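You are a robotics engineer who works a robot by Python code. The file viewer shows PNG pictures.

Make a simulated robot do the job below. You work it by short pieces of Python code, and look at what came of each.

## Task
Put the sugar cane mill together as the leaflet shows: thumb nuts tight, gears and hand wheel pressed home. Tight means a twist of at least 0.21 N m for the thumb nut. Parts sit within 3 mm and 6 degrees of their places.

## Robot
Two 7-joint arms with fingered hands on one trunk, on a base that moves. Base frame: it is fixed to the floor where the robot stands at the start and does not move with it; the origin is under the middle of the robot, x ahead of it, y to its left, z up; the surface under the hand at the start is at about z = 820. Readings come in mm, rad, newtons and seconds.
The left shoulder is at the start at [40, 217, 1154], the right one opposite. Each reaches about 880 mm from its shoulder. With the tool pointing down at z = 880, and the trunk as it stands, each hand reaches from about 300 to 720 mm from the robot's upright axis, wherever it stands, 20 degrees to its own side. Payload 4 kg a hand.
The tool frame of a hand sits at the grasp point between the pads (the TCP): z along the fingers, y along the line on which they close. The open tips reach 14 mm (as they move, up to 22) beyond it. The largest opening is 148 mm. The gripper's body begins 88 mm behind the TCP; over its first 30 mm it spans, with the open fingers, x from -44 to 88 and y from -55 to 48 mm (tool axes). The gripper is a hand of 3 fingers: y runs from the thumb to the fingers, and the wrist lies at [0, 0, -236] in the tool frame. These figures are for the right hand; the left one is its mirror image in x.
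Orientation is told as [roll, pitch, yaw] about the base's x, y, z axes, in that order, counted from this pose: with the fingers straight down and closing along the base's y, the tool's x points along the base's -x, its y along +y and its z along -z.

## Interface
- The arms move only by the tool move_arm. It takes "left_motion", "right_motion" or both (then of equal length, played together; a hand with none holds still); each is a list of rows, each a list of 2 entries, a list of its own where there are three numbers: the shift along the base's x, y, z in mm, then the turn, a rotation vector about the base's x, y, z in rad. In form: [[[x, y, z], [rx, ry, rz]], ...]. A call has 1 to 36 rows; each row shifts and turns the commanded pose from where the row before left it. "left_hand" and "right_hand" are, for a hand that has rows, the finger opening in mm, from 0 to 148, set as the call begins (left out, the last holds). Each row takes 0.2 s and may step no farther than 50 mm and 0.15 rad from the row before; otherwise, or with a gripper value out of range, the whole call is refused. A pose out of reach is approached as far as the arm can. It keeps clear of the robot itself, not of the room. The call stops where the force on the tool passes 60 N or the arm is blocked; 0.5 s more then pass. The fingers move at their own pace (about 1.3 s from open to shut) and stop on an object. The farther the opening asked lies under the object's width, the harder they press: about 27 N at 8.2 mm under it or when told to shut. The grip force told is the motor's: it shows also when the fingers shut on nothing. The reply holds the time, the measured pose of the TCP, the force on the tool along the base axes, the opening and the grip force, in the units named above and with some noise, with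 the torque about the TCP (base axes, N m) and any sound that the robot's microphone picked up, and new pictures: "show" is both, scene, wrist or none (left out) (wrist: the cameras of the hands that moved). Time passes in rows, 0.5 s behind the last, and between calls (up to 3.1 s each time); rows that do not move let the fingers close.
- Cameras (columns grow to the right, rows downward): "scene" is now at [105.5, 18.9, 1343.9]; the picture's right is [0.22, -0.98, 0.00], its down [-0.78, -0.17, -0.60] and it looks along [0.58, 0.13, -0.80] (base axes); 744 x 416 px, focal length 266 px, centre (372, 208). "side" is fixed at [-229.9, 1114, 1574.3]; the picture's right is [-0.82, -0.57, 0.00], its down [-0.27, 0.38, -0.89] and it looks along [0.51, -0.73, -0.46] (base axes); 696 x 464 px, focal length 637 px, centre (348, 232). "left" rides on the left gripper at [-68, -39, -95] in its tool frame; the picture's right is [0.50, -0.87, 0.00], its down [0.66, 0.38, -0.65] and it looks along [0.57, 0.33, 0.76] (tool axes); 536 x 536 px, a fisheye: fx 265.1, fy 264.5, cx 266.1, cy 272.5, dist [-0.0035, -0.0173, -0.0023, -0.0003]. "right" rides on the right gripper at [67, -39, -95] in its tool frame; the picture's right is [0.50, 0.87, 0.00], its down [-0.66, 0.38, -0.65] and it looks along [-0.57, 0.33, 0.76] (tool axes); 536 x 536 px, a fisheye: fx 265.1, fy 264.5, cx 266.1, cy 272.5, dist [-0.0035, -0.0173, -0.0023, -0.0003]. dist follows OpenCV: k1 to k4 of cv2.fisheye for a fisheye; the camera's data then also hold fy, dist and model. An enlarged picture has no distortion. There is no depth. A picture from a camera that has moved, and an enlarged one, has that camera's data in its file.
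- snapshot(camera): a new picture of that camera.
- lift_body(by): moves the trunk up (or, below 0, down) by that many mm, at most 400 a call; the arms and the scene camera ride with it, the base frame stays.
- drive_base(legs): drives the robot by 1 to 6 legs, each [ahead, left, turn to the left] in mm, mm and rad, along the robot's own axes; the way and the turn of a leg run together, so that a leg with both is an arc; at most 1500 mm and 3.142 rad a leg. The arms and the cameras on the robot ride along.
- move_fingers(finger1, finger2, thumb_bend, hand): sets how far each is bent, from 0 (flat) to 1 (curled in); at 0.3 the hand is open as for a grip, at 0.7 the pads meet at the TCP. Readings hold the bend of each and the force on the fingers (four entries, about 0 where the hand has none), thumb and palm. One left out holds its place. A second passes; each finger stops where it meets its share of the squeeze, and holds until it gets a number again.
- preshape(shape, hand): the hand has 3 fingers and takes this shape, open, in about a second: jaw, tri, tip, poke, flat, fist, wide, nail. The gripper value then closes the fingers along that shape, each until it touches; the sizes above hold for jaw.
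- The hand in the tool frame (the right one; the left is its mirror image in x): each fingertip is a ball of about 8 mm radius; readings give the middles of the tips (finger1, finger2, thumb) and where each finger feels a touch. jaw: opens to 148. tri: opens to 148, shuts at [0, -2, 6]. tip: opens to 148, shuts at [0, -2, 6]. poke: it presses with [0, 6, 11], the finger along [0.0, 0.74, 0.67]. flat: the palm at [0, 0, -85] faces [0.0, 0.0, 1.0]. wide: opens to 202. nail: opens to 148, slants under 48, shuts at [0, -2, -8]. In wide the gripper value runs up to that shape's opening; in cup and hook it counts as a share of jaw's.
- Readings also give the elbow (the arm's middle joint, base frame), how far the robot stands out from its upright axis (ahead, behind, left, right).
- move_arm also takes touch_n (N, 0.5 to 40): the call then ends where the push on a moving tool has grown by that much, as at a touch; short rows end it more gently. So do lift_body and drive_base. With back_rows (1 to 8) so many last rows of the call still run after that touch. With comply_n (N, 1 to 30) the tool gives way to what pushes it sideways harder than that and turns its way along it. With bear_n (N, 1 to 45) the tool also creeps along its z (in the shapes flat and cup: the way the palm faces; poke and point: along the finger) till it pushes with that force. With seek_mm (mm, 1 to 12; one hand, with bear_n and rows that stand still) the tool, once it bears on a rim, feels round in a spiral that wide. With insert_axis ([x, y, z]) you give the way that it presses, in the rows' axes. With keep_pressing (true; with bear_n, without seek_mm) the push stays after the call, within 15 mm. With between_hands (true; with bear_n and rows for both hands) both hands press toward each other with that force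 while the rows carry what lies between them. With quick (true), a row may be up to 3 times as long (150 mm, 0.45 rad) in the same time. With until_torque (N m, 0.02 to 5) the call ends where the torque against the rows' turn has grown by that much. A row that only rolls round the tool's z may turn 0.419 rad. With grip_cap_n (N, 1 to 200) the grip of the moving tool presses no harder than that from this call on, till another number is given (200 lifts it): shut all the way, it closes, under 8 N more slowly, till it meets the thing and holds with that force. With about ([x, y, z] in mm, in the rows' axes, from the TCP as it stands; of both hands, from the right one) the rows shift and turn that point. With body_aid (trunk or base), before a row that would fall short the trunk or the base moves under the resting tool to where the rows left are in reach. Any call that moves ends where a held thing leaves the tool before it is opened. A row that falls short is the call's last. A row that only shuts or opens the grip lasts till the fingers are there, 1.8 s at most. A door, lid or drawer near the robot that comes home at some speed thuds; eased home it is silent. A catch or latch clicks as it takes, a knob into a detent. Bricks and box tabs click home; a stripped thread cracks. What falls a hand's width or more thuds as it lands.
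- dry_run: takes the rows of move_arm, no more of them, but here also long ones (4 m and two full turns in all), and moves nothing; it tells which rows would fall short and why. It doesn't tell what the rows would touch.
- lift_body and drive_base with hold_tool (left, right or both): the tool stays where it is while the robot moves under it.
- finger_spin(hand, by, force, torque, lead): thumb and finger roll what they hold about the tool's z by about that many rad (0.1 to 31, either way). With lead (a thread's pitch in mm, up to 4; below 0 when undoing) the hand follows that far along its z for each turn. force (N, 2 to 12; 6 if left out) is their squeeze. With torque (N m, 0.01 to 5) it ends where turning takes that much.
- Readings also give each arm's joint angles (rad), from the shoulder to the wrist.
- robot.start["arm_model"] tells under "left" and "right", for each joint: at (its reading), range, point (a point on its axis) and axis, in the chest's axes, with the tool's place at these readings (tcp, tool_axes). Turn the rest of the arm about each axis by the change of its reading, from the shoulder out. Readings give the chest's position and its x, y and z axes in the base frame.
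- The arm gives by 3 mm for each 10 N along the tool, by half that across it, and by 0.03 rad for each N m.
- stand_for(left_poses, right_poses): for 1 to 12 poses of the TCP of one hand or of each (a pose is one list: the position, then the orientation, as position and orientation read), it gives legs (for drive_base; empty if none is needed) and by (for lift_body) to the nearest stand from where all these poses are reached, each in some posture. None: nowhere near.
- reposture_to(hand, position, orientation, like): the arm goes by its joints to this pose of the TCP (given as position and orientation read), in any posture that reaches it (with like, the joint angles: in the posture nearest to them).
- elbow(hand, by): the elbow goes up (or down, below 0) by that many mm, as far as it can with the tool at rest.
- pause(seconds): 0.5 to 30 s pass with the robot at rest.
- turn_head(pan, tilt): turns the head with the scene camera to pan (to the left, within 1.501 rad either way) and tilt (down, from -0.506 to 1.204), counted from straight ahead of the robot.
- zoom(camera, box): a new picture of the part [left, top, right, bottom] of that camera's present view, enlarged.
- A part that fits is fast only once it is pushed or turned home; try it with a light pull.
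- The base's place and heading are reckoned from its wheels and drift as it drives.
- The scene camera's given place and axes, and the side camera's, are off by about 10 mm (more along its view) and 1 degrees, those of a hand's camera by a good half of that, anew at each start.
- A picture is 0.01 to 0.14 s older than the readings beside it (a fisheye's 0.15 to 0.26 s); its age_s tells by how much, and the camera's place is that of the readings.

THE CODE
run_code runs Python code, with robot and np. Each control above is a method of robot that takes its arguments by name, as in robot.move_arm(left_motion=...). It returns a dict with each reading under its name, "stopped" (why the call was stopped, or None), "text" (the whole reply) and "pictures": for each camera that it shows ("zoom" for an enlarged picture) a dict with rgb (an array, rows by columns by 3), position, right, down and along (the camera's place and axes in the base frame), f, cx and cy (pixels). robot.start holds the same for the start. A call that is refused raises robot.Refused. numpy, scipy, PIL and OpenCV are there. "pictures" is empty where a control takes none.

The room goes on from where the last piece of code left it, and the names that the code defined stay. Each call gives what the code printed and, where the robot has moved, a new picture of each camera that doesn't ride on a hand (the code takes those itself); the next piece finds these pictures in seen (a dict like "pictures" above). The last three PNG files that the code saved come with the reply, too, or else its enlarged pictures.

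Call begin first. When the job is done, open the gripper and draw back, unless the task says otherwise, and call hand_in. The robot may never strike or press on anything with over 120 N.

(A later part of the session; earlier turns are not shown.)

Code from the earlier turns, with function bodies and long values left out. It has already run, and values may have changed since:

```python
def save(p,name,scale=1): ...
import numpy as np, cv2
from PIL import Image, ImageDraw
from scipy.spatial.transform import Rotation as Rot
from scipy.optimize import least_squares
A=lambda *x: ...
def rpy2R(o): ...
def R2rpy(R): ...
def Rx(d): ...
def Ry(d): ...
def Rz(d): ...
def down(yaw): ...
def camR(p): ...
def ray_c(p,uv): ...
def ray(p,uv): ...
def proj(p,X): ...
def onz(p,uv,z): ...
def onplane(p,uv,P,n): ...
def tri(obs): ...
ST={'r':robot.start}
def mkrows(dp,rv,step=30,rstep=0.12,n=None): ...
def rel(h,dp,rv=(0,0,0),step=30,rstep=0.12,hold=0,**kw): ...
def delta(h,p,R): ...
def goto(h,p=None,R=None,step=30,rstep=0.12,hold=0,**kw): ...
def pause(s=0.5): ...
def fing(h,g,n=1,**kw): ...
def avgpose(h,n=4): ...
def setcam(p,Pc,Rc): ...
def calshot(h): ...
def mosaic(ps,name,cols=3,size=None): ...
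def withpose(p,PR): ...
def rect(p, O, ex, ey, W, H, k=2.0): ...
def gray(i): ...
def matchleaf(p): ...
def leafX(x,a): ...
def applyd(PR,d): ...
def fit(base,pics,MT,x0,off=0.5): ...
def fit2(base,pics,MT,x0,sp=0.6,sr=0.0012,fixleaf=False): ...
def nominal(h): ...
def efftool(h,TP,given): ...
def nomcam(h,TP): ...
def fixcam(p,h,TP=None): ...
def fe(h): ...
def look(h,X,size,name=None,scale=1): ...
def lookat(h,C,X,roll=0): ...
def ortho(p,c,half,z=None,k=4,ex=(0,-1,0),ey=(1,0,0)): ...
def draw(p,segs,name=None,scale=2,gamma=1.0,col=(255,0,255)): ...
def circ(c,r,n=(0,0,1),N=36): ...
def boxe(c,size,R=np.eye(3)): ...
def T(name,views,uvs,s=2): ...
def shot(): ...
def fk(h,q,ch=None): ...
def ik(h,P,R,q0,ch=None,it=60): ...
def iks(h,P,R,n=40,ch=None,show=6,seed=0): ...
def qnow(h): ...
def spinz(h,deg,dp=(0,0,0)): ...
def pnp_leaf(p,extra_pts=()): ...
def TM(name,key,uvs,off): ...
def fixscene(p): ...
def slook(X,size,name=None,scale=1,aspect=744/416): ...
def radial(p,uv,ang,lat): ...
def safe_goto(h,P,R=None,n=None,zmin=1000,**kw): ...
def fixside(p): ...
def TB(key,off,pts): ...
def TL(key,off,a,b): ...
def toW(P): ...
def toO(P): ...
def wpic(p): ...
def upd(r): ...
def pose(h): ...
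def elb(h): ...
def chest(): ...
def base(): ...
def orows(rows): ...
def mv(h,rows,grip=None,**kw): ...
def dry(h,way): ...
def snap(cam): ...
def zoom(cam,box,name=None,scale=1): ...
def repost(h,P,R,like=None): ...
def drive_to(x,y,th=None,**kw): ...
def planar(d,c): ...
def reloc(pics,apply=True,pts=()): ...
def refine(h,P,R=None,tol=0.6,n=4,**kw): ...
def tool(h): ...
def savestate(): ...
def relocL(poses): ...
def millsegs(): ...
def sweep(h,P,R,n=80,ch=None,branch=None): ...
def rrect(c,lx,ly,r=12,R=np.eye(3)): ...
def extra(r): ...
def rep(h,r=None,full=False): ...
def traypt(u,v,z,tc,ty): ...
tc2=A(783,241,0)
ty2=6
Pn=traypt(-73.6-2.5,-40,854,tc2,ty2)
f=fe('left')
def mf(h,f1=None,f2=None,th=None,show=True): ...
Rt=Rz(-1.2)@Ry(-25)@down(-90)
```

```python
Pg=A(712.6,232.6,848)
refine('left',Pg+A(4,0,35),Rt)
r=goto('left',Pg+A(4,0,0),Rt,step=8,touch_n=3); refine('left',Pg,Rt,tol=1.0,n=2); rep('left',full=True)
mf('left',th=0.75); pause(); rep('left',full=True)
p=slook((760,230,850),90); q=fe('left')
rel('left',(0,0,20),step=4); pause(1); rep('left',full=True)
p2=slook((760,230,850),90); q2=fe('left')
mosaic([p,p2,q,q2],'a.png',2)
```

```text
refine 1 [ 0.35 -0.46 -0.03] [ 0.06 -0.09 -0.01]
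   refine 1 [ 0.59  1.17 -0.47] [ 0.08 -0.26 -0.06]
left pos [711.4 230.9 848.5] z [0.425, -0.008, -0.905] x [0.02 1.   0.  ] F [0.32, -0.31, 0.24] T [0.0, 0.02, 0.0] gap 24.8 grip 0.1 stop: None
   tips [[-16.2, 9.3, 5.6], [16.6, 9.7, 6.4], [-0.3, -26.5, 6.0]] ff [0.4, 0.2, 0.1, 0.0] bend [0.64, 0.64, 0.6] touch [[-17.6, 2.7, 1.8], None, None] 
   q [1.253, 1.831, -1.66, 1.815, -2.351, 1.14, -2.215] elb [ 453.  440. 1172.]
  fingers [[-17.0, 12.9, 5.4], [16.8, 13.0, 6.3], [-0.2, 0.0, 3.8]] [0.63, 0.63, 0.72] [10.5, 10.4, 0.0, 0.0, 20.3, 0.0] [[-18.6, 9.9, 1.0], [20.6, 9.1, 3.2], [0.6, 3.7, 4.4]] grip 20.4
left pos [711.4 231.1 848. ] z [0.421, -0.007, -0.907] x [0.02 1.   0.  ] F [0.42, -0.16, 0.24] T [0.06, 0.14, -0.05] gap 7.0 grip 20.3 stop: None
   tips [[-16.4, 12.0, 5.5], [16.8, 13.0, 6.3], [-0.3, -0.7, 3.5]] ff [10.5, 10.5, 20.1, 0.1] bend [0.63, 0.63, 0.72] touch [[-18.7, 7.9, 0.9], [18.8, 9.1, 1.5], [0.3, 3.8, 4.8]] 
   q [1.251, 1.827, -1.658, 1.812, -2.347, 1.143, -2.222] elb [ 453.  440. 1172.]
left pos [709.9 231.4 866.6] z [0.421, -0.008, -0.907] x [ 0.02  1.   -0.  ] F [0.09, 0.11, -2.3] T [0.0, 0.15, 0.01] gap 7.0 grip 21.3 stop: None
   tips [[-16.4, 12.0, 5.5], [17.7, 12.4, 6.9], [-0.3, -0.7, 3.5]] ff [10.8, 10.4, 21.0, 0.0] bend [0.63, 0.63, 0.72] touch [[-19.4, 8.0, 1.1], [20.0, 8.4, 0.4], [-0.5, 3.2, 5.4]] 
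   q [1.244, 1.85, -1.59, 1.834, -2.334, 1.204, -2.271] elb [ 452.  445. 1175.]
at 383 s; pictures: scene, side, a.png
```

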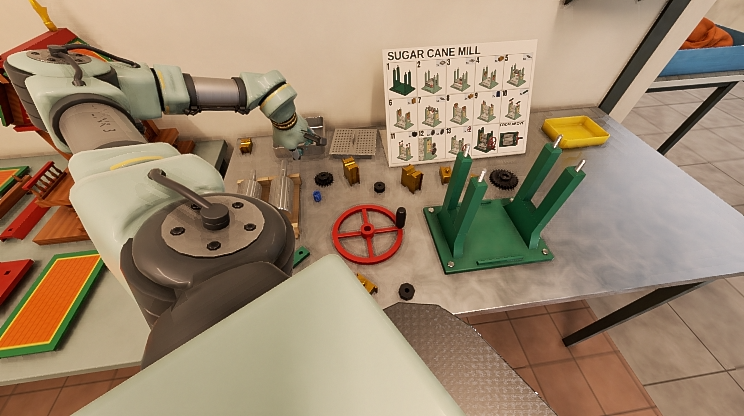

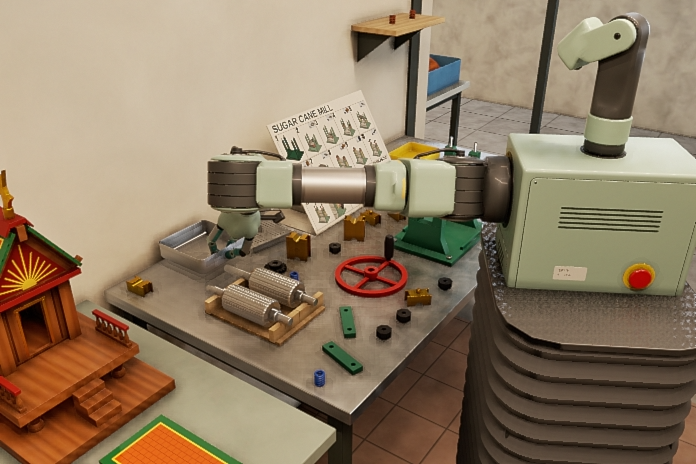

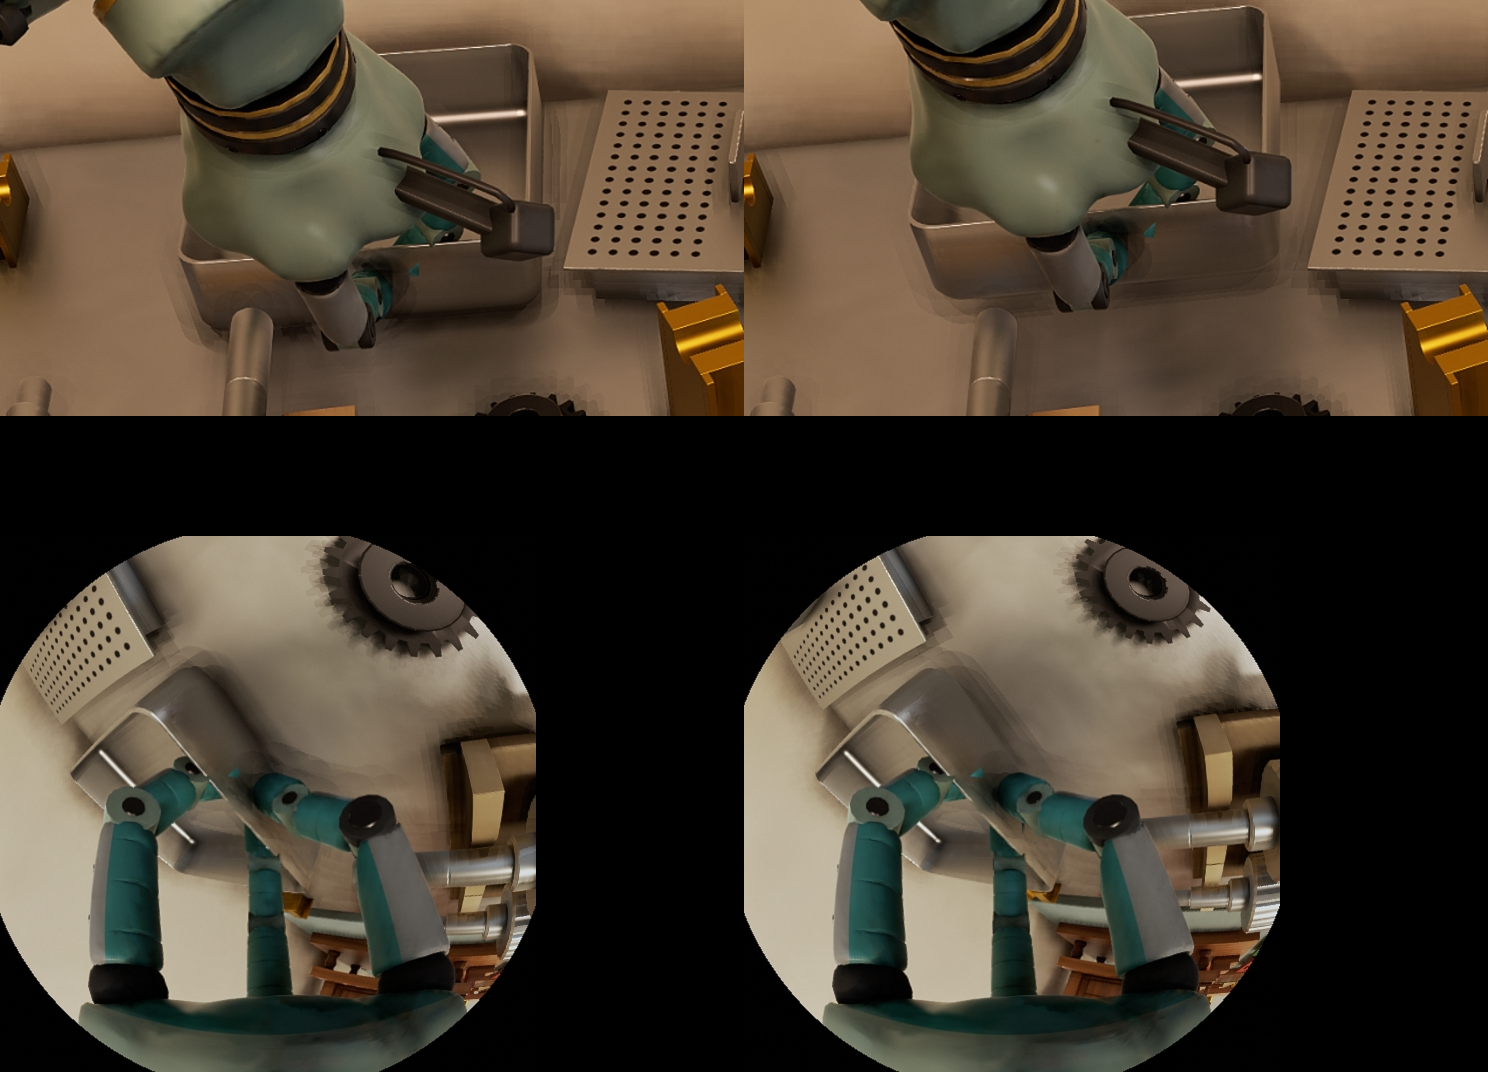

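```python
def shift(a,b,box):
    x0,y0,x1,y1=box; w=cv2.createHanningWindow((x1-x0,y1-y0),cv2.CV_32F)
    return cv2.phaseCorrelate(gray(a['rgb'])[y0:y1,x0:x1].astype(np.float32),gray(b['rgb'])[y0:y1,x0:x1].astype(np.float32),w)
pause(8); q3=fe('left'); print(shift(q2,q3,(70,170,180,280)))
def carry(h,way,fmin=4,zmin=1080,step=15,rstep=0.08):
    for P,R in way:
        r=safe_goto(h,P,R,zmin=zmin,step=step,rstep=rstep)
        ff=r[h+'_finger forces']; print('  at',pose(h)[0].round(0),'ff',[ff[i] for i in(0,1,4)],'Fz',r[h+'_force'][2],'elb',elb(h).round(0))
        if r['stopped'] or 'out of reach' in r['text'] or max(ff)<fmin: print('HALT',r['stopped']); return False
    return True
Rt0=Ry(-25)@down(-90)
way=[((705,232,935),Rt0),((600,200,945),Rt0),((480,130,980),Rt0),((400,70,1110),Rt0),((312,-196,1110),Rt0),((312,-196,862),Rt0)]
d=dry('left',way)
```

```text
((-0.06943960455539866, 0.039164319992792684), 1.025096742577023)
dry: left hand would fall short: row 3, 4, 5 (row 3: joint 4 at its end (1 is at the shoulder); short by 66.0 mm and 0.0 rad; another posture of the arm reaches the last pose; with body_aid the robot looks for a place from which the rows are in reach)
at 391 s; pictures: scene, side
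```

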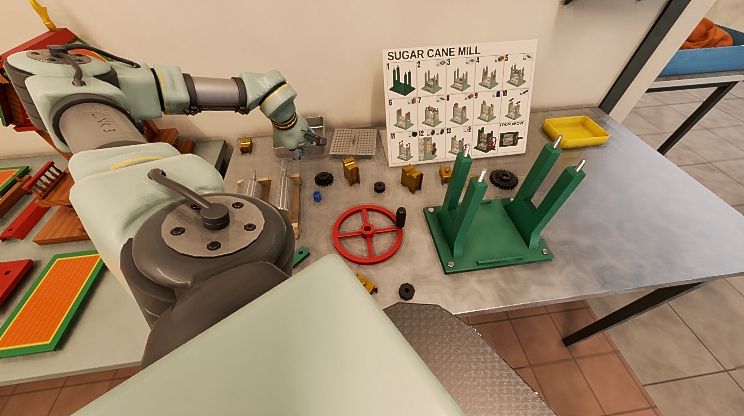

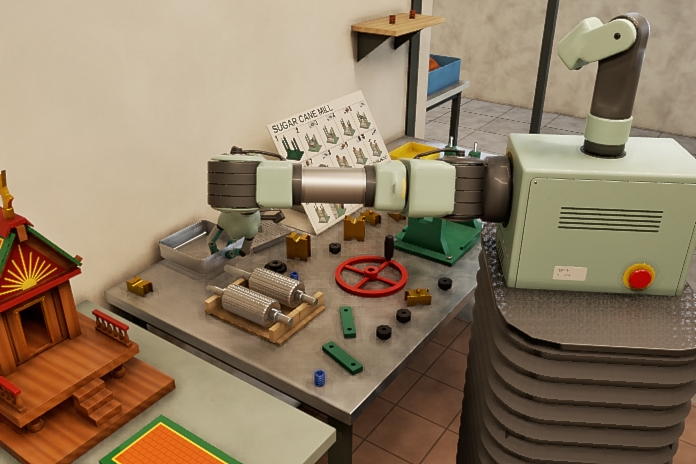

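```python
way=[((705,232,935),Rt0),((660,200,980),Rt0),((590,110,1080),Rz(-10)@Rt0),((490,-50,1115),Rz(-10)@Rt0),((400,-150,1115),Rt0),((308,-196,1115),Rt0),((308,-196,862),Rt0)]
d=dry('left',way)
if 'every row' in d['text']:
    ok=carry('left',way[:-1]); pause(); rep('left',full=True)
    q4=fe('left'); print(shift(q2,q4,(120,170,180,260)))
    s=slook((390,-196,1060),130,'a.png',2); dd=fixside(zoom('side',[370,80,520,200],'b.png',1.5)); save(q4,'c.png',2)
```

```text
dry: every row is in reach
  at [707. 233. 937.] ff [10.8, 10.5, 21.1] Fz -2.8 elb [ 437.  453. 1188.]
  at [661. 201. 980.] ff [10.7, 10.6, 21.2] Fz -2.0 elb [ 436.  455. 1194.]
  at [ 589.  111. 1079.] ff [10.7, 10.6, 20.9] Fz -2.2 elb [ 489.  386. 1182.]
  at [ 491.  -48. 1113.] ff [10.6, 10.7, 21.0] Fz -2.0 elb [ 524.  211. 1262.]
  at [ 399. -151. 1114.] ff [10.6, 10.7, 21.0] Fz -2.7 elb [ 470.   68. 1316.]
  at [ 308. -196. 1117.] ff [10.6, 10.6, 21.0] Fz -2.8 elb [ 418.   -7. 1324.]
left pos [ 307.9 -195.2 1116.7] z [0.423, 0.001, -0.906] x [-0.  1.  0.] F [0.19, -0.07, -2.43] T [-0.02, 0.17, 0.0] gap 7.0 grip 20.8 stop: None
   tips [[-18.2, 12.3, 4.7], [17.7, 12.4, 6.9], [-0.3, -0.7, 3.5]] ff [10.7, 10.6, 21.0, 0.1] bend [0.63, 0.63, 0.72] touch [[-19.7, 8.2, 1.1], [21.0, 8.9, 1.2], [0.6, 2.6, 4.7]] 
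   q [2.07, 0.377, -1.637, 1.873, -2.304, 2.449, -1.606] elb [ 418.   -7. 1324.]
((0.10562474354542672, -0.7594611348678413), 0.6943115933736166)
at 408 s; pictures: scene, side, a.png, b.png, c.png
```

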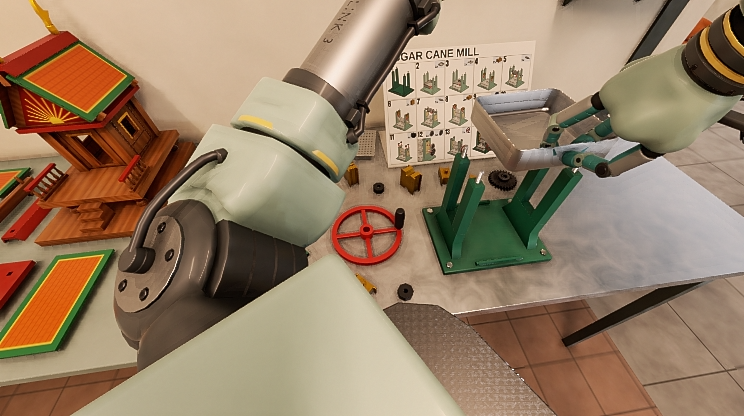

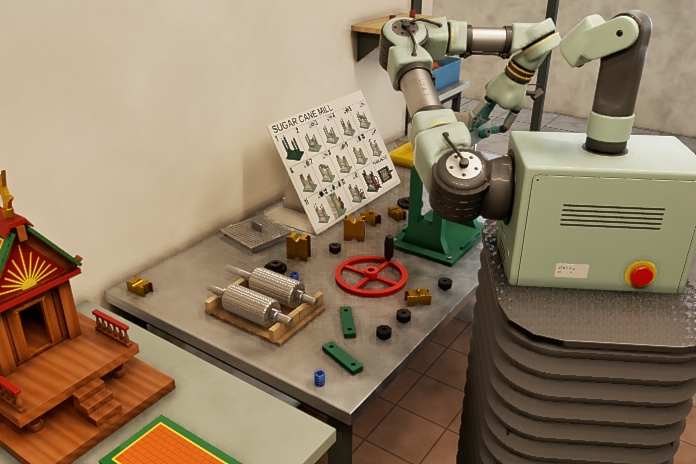

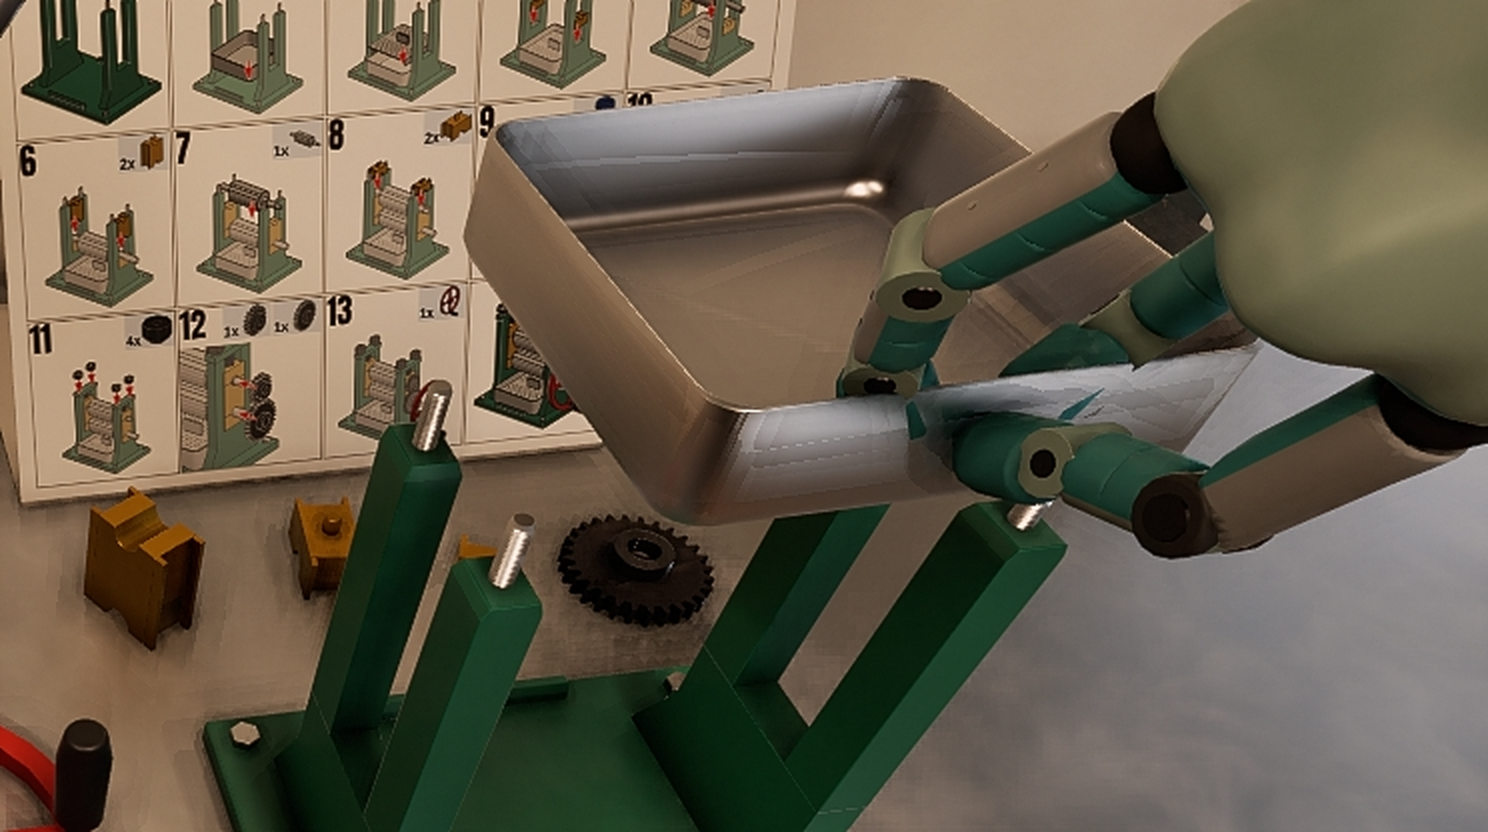

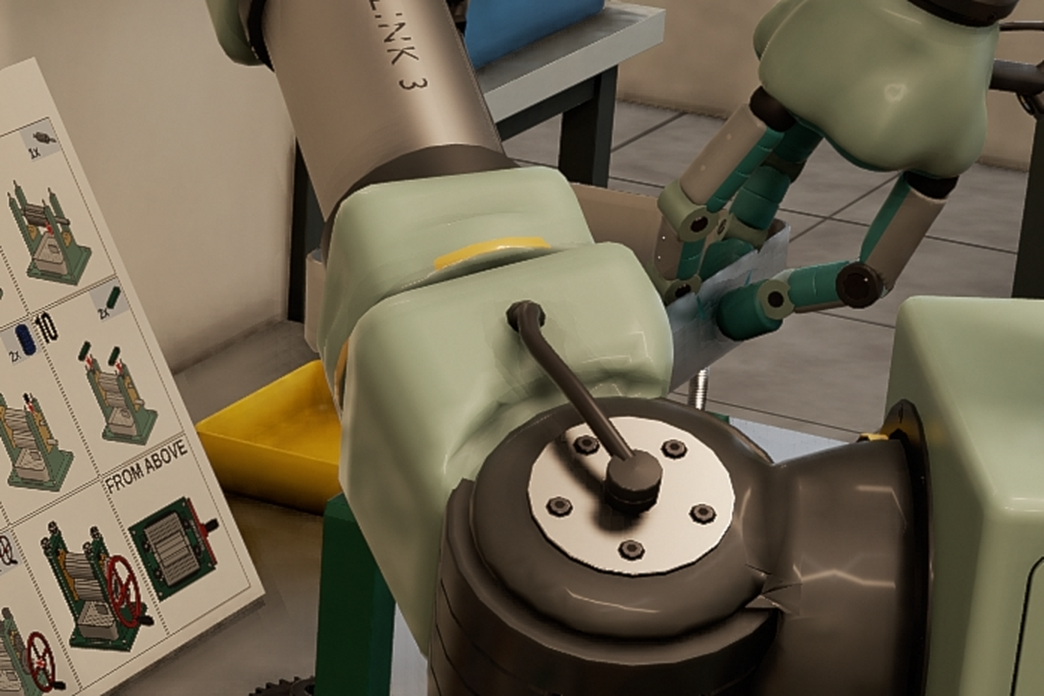

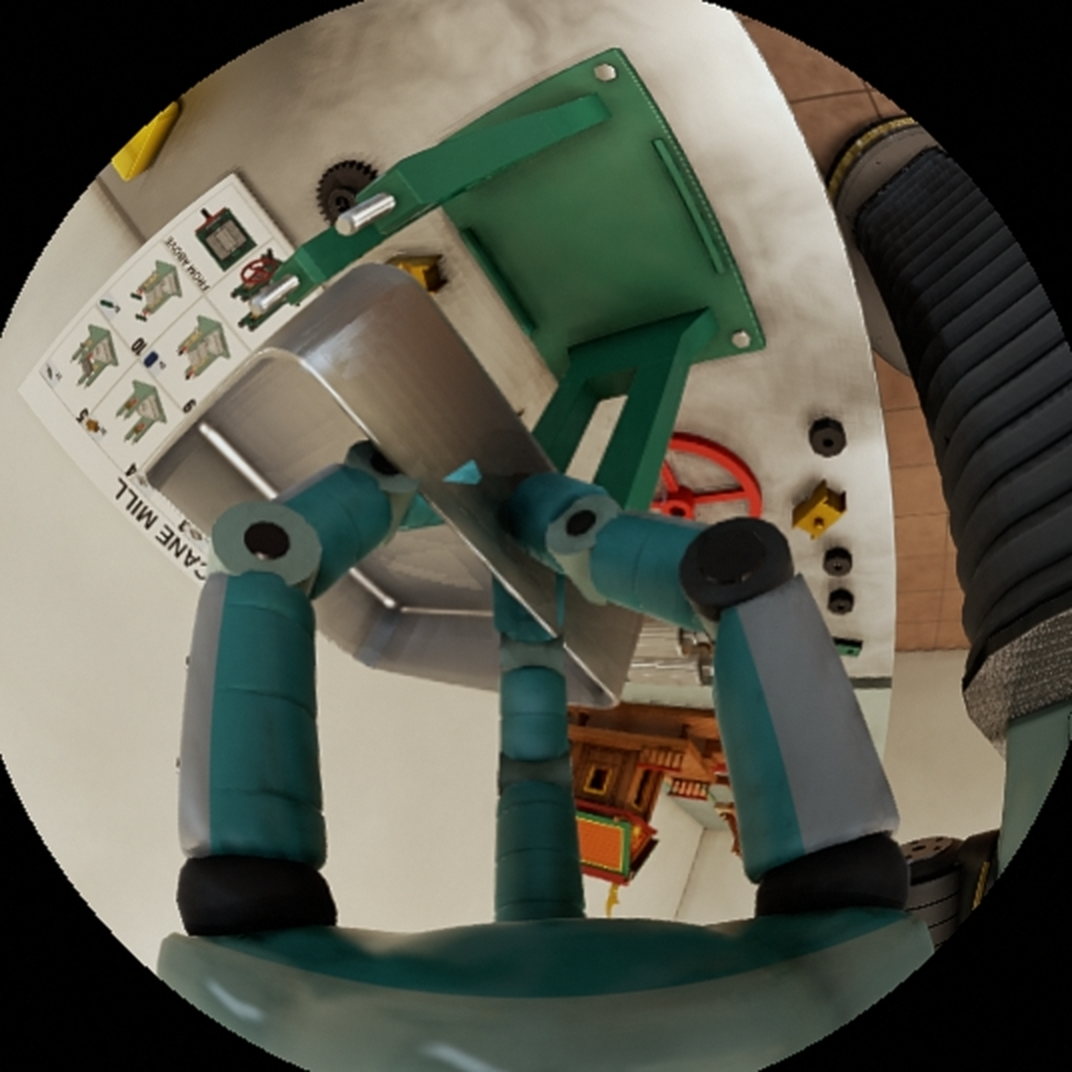

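```python
lib7=r'''
def pdist(uv,poly):
    a,b=poly[:-1],poly[1:]; d=b-a; t=np.clip(((uv-a)*d).sum(1)/np.maximum((d*d).sum(1),1e-9),0,1)
    e=uv-(a+d*t[:,None]); n=np.linalg.norm(e,axis=1); i=n.argmin()
    return n[i]*np.sign(d[i,0]*e[i,1]-d[i,1]*e[i,0]+1e-12)
def dense(s,n=8):
    s=A(s); return np.concatenate([np.linspace(s[i],s[i+1],n,endpoint=False) for i in range(len(s)-1)]+[s[-1:]])
def fitpose(P,R,obs,prior=(20,0.3),free=None,quiet=False):
    """obs: (picture, scale, model point or polyline (part frame), list of picture points)"""
    sp=np.r_[np.ones(3)*prior[0],np.ones(3)*prior[1]] if free is None else A(free)
    def pr(x): return A(P)+x[:3],Rot.from_rotvec(x[3:]).as_matrix()@R
    def res(x,pri=True):
        Pp,Rp=pr(x); o=[]
        for p,s,m,uvs in obs:
            m=np.atleast_2d(A(m)); mmpp=np.linalg.norm(A(P)-p['position'])/p['f']
            if len(m)==1: o+=list((proj(p,m@Rp.T+Pp)[0]-A(uvs)/s)*mmpp)
            else:
                poly=proj(p,dense(m)@Rp.T+Pp); o+=[pdist(A(uv)/s,poly)*mmpp for uv in uvs]
        return np.r_[A(o)/0.3,x/sp] if pri else A(o)
    s=least_squares(res,np.zeros(6),x_scale=[1,1,1,.01,.01,.01],diff_step=None)
    Pp,Rp=pr(s.x); sd=np.sqrt(np.diag(np.linalg.pinv(s.jac.T@s.jac)))
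    if not quiet: print('fit',Pp,'rot',np.degrees(Rot.from_matrix(Rp).as_rotvec()),'rms',np.sqrt((res(s.x,False)**2).mean()).round(2),'max',np.abs(res(s.x,False)).max().round(2),'sd',sd[:3],np.degrees(sd[3:]))
    return Pp,Rp
def xf(segs,P,R): return [np.atleast_2d(A(s))@R.T+A(P) for s in segs]
def inhand(TP,P,R): return TP[1].T@(A(P)-TP[0]),TP[1].T@R
def toolfor(G,P,R):
    Rt=R@G[1].T; return A(P)-Rt@G[0],Rt
def partat(G,TP): return TP[0]+TP[1]@G[0],TP[1]@G[1]
'''
open('lib7.py','w').write(lib7); exec(lib7)
rim=rrect((0,0,0),148.0,144.4,11)
obs=[(s,2,rim,[(520,122),(700,99),(890,77),(960,98),(1030,152),(1170,256),(510,155),(600,264),(700,390),(760,410),(830,400),(1000,378),(1230,351)]),
     (q4,2,rim,[(250,362),(200,410),(150,465),(310,370),(360,430),(430,508),(520,600),(600,695),(490,690),(370,668)])]
Pt,Rtr=fitpose((389,-196,1128),np.eye(3),obs)
G=inhand(q4['tool'],Pt,Rtr)
draw(s,xf([rim],Pt,Rtr)+millsegs(),'a.png'); draw(q4,xf([rim],Pt,Rtr)+millsegs(),'b.png')
```

```text
fit [ 388.48 -193.05 1127.58] rot [-1.48  0.88 -0.13] rms 0.69 max 1.97 sd [0.24 0.13 0.13] [0.06 0.07 0.11]
at 408 s; pictures: a.png, b.png
```

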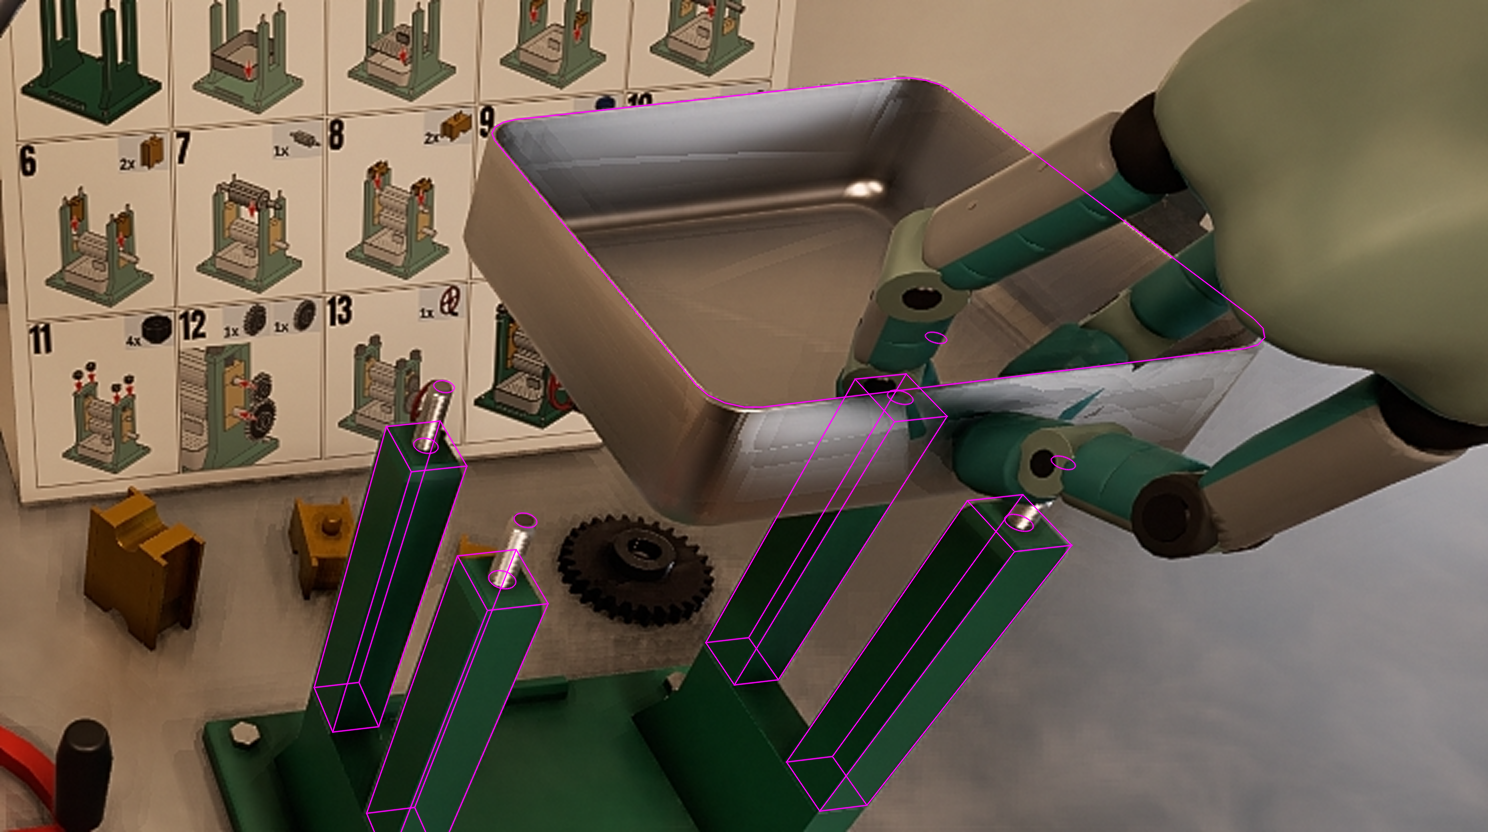

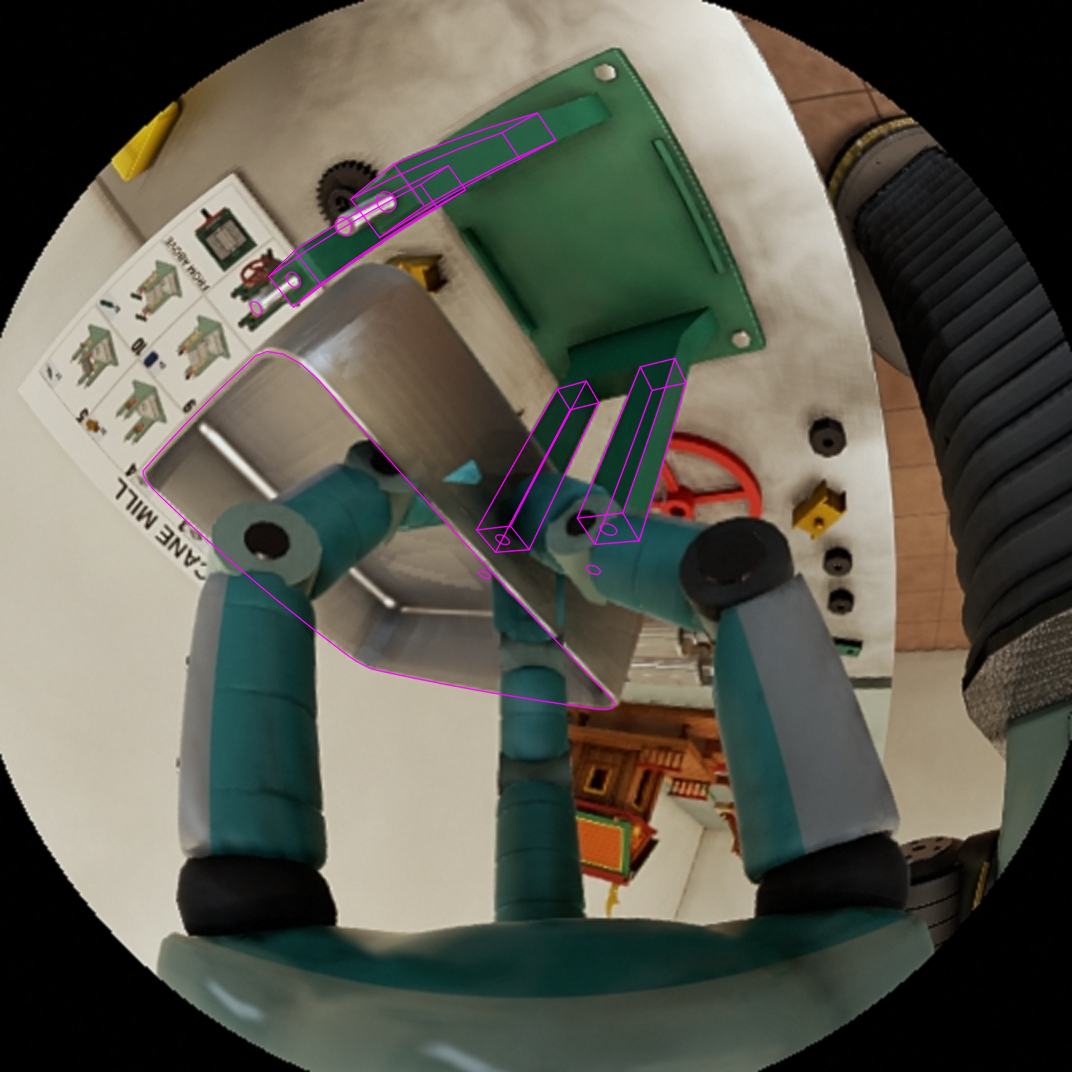

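```python
def place_steps(h,G,pts,R,touch=3,step=8,tol=0.8):
    for P in pts:
        Pt_,Rt_=toolfor(G,P,R)
        pause(); Pe,Re=tool(h)
        r=rel(h,Pt_-Pe,Rot.from_matrix(Rt_@Re.T).as_rotvec(),step=step,rstep=0.05,touch_n=touch)
        pause(); Pq,Rq=partat(G,tool(h)); print('  part',Pq,np.degrees(Rot.from_matrix(Rq@R.T).as_rotvec()),'F',ST['r'][h+'_mean force'],'T',ST['r'][h+'_torque'],r['stopped'])
        if r['stopped']: return False
    return True
Rm=Rz(0.1)
ok=place_steps('left',G,[(388.8,-196,z) for z in (1110,1085,1075,1050,1000,950,900,885)],Rm)
rep('left',full=True)
q=fe('left'); s=slook((390,-196,880),110)
Pq,Rq=partat(G,q['tool'])
draw(s,xf([rim],Pq,Rq),'a.png'); draw(q,xf([rim],Pq,Rq),'b.png')
```

```text
part [ 389.04 -196.45 1109.49] [-0.24  0.07 -0.14] F [-0.02, -0.13, -2.28] T [-0.02, 0.13, -0.01] None
  part [ 387.67 -197.12 1085.23] [ 0.24 -0.22 -0.21] F [-0.29, 0.06, -2.22] T [-0.02, 0.14, -0.02] None
  part [ 389.91 -196.38 1074.06] [0.26 0.12 0.33] F [0.3, 0.52, -2.16] T [0.01, 0.17, 0.0] None
  part [ 387.68 -194.22 1050.95] [-0.27 -0.05 -0.15] F [0.14, -0.15, -2.1] T [-0.01, 0.15, 0.03] None
  part [ 389.39 -197.77  999.97] [-0.22  0.13 -0.04] F [0.14, 1.14, -2.41] T [0.0, 0.19, 0.02] None
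  part [ 388.6  -196.37  950.04] [ 0.41 -0.16 -0.01] F [-0.15, 0.19, -1.91] T [-0.03, 0.18, -0.03] None
  part [ 387.34 -195.74  897.58] [-0.09  0.24 -0.14] F [-0.18, 0.15, -1.92] T [0.02, 0.16, 0.0] None
  part [ 391.07 -194.06  886.64] [-0.06 -0.05  0.26] F [-0.45, -0.21, -1.99] T [0.0, 0.15, 0.0] None
left pos [ 310.2 -196.7  874.2] z [0.437, 0.026, -0.899] x [-0.01  1.    0.02] F [-0.45, -0.21, -1.99] T [0.0, 0.15, 0.0] gap 7.0 grip 21.3 stop: None
   tips [[-18.2, 12.3, 4.7], [17.7, 12.4, 6.9], [-0.3, -0.7, 3.5]] ff [10.7, 11.2, 21.5, 0.1] bend [0.63, 0.63, 0.72] touch [[-20.4, 8.2, 0.8], [21.1, 9.4, 1.3], [-0.3, 2.5, 5.0]] 
   q [1.613, 0.346, -1.859, 1.967, -2.555, 2.135, -1.187] elb [ 432.  -51. 1161.]
at 430 s; pictures: scene, side, a.png, b.png
```

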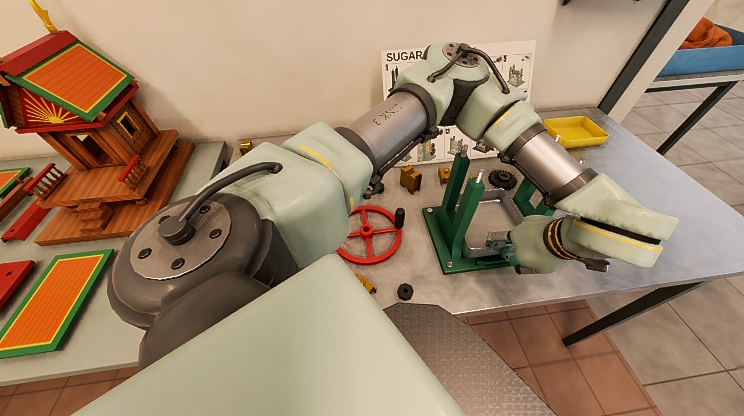

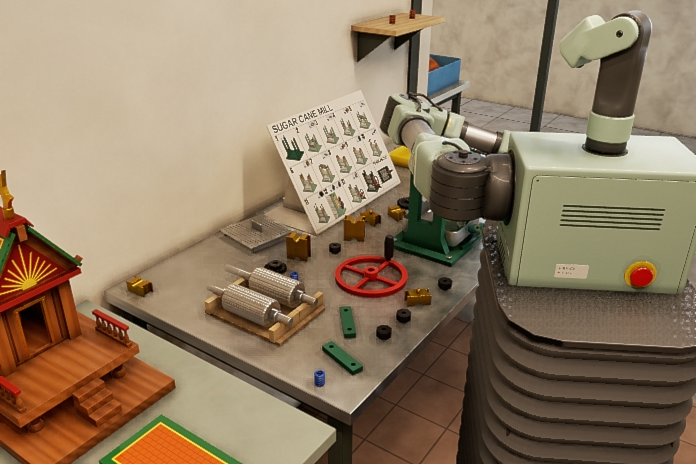

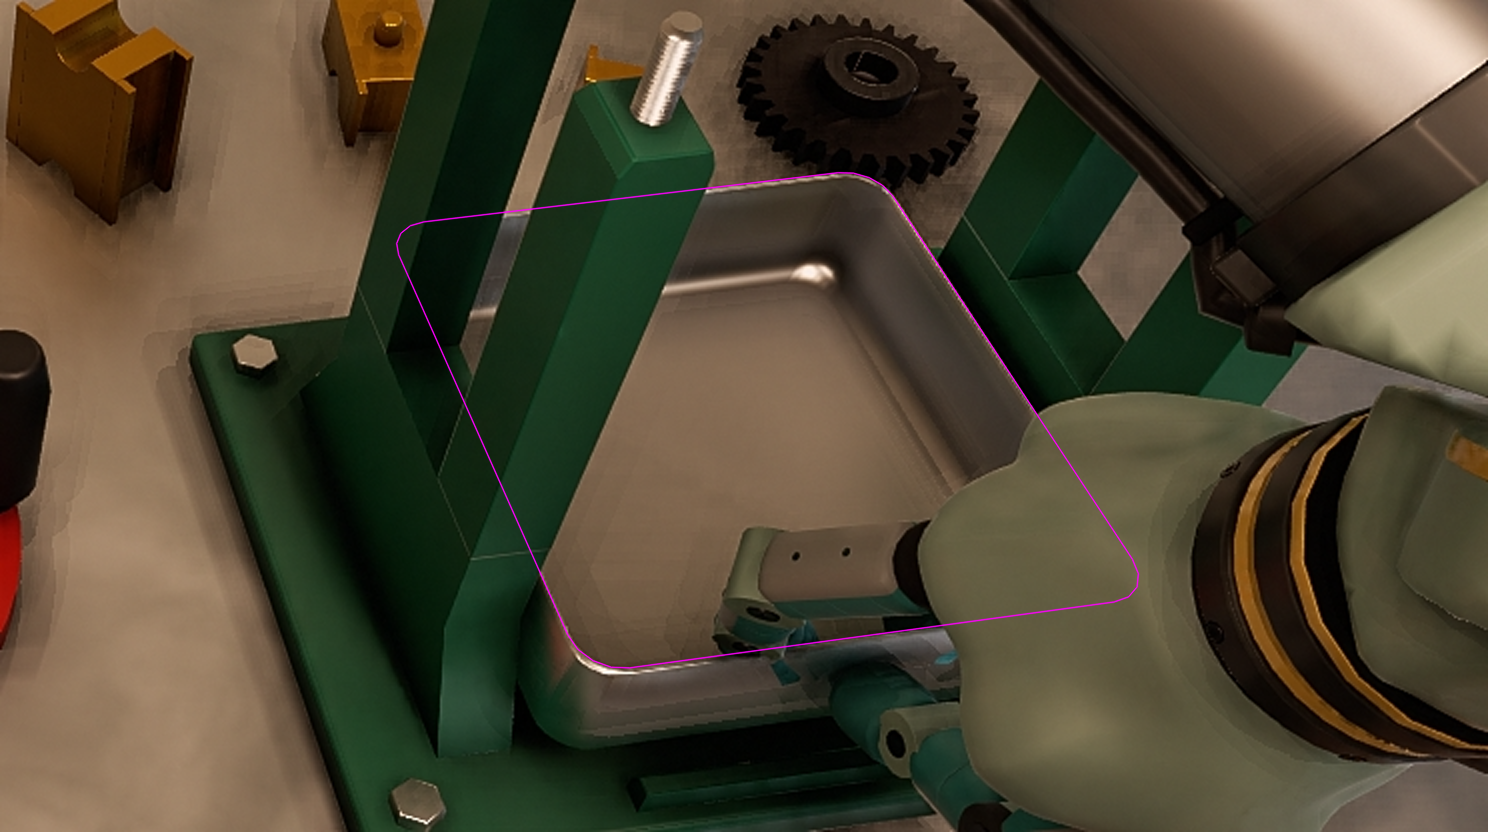

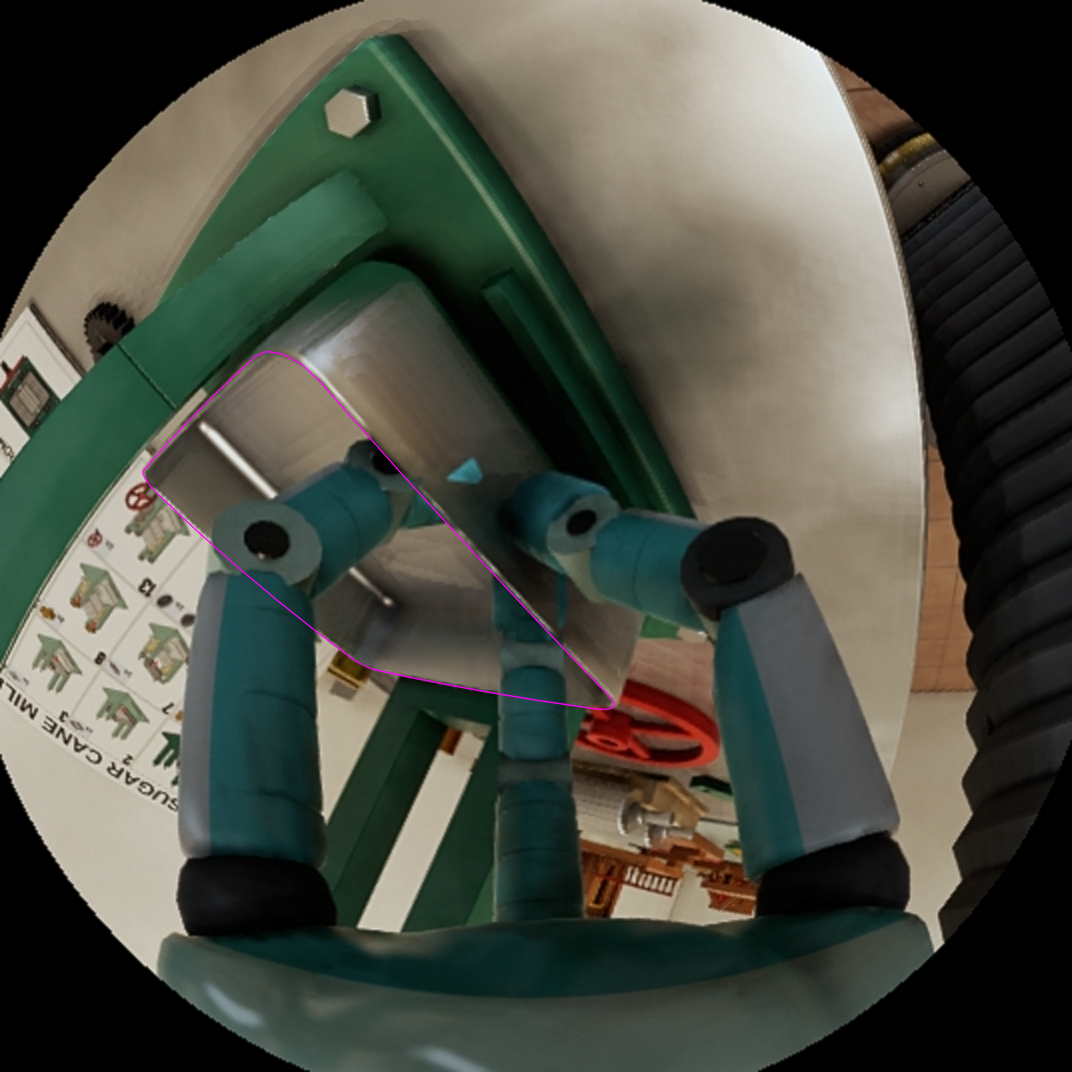

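```python
ok=place_steps('left',G,[(388.8,-196,z) for z in (884,881,878,876,875)],Rm,touch=2,step=2)
rep('left',full=True)
```

```text
part [ 388.79 -197.51  884.42] [-0.07 -0.34 -0.16] F [0.32, -0.16, -2.26] T [0.0, 0.13, 0.02] None
  part [ 388.18 -194.88  880.24] [ 0.18  0.34 -0.04] F [0.28, 0.48, -2.3] T [0.03, 0.21, 0.03] None
  part [ 387.72 -196.36  877.08] [-0.37  0.13 -0.04] F [0.24, -0.27, -1.93] T [0.01, 0.17, 0.0] None
  part [ 388.49 -196.02  876.58] [ 0.14 -0.24 -0.03] F [-0.22, -0.18, -2.19] T [0.01, 0.17, -0.03] None
  part [ 389.66 -196.09  874.07] [ 0.03 -0.14 -0.04] F [-0.4, -0.04, -2.29] T [0.04, 0.17, 0.01] None
left pos [ 308.9 -198.2  861.8] z [0.44, 0.028, -0.897] x [-0.01  1.    0.03] F [-0.4, -0.04, -2.29] T [0.04, 0.17, 0.01] gap 7.1 grip 21.5 stop: None
   tips [[-18.2, 12.3, 4.7], [17.7, 12.4, 6.9], [-0.3, -0.7, 3.5]] ff [10.9, 11.0, 21.5, 0.1] bend [0.63, 0.63, 0.72] touch [[-20.3, 7.7, 1.6], [21.1, 9.4, 1.0], [-0.2, 2.7, 5.4]] 
   q [1.595, 0.33, -1.89, 1.948, -2.557, 2.094, -1.162] elb [ 426.  -54. 1160.]
at 439 s; pictures: scene, side
```

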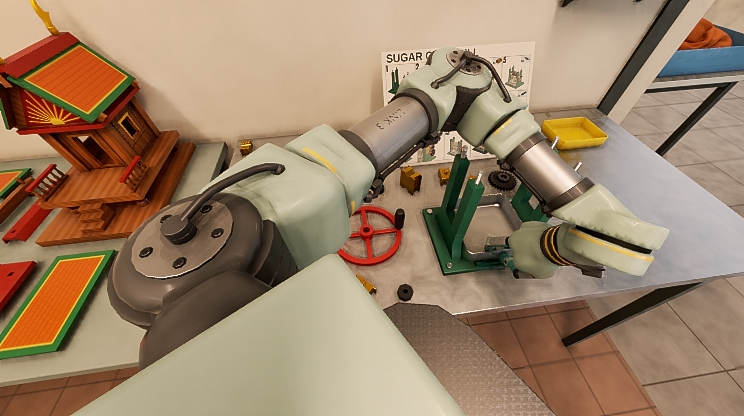

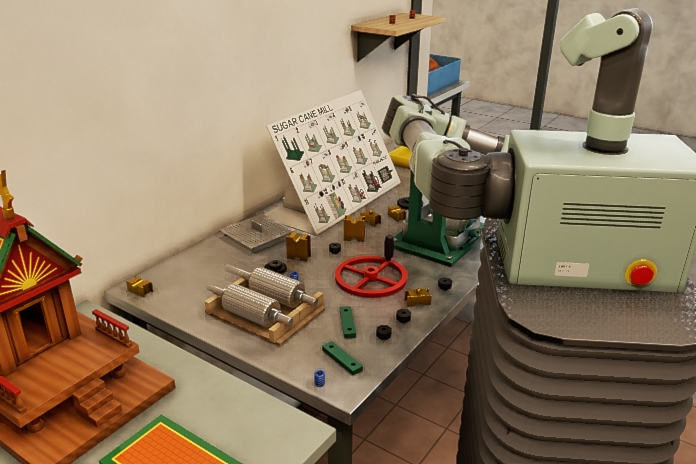

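```python
for i in range(5):
    Pq,Rq=partat(G,tool('left'))
    rel('left',(0.5*(388.8-Pq[0]),0.5*(-196-Pq[1]),-1.3),touch_n=3); pause(1)
    Pq,Rq=partat(G,tool('left')); Fm=ST['r']['left_mean force']; print(Pq,Fm,ST['r']['left_torque'])
    if Fm[2]>-0.5: break
```

```text
[ 388.84 -195.87  873.64] [0.3, -1.05, 2.31] [-0.04, 0.16, -0.01]
at 441 s; pictures: scene, side
```

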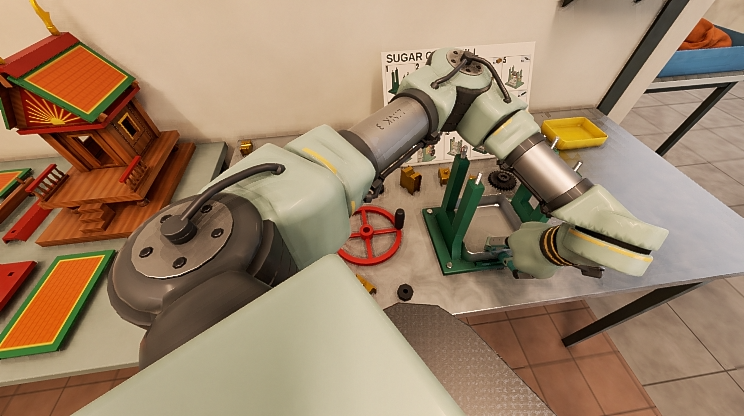

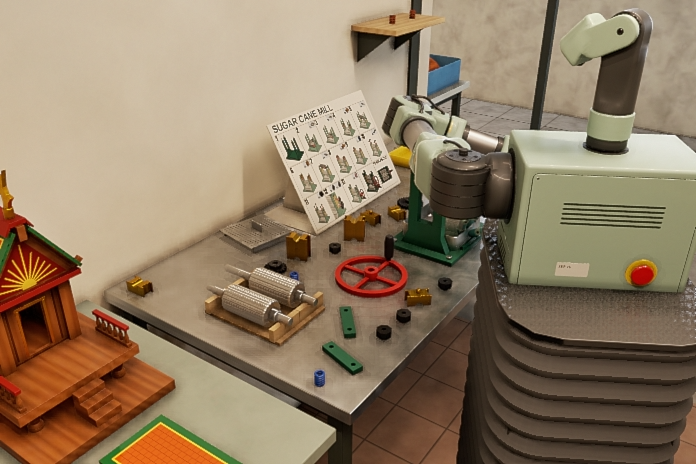

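```python
mf('left',0.56,0.56,0.66); mf('left',0.55,0.55,0.58)
rel('left',(-3,0,45),step=8,touch_n=3); rep('left',full=True)
safe_goto('left',(300,-196,1000),None,zmin=1200); pause()
q=look('left',(389,-196,870),110); s=slook((390,-196,870),100)
Pq=A(388.8,-196,873.3)
draw(s,xf([rim],Pq,Rm),'a.png'); draw(q,xf([rim],Pq,Rm)+millsegs(),'b.png')
```

```text
fingers [[-29.5, 17.6, 6.2], [28.2, 16.5, 5.8], [0.8, -16.2, 6.1]] [0.56, 0.56, 0.66] [0.0, 0.0, 0.1, 0.1, 0.1, 0.0] None grip 0.1
  fingers [[-31.3, 17.6, 6.2], [31.0, 17.9, 5.3], [-0.7, -31.5, 6.0]] [0.55, 0.55, 0.57] [0.1, 0.0, 0.0, 0.0, 0.0, 0.0] None grip 0.0
left pos [ 306.6 -199.7  904.9] z [0.435, 0.031, -0.9] x [-0.    1.    0.03] F [0.3, 0.2, -0.2] T [0.0, 0.02, 0.0] gap 44.5 grip 0.0 stop: None
   tips [[-31.3, 17.6, 6.2], [31.0, 17.9, 5.3], [-0.7, -31.5, 6.0]] ff [0.0, 0.0, 0.0, 0.1] bend [0.55, 0.55, 0.57] touch None 
   q [1.688, 0.335, -1.854, 1.972, -2.473, 2.131, -1.199] elb [ 426.  -56. 1194.]
at 447 s; pictures: scene, side, a.png, b.png
```

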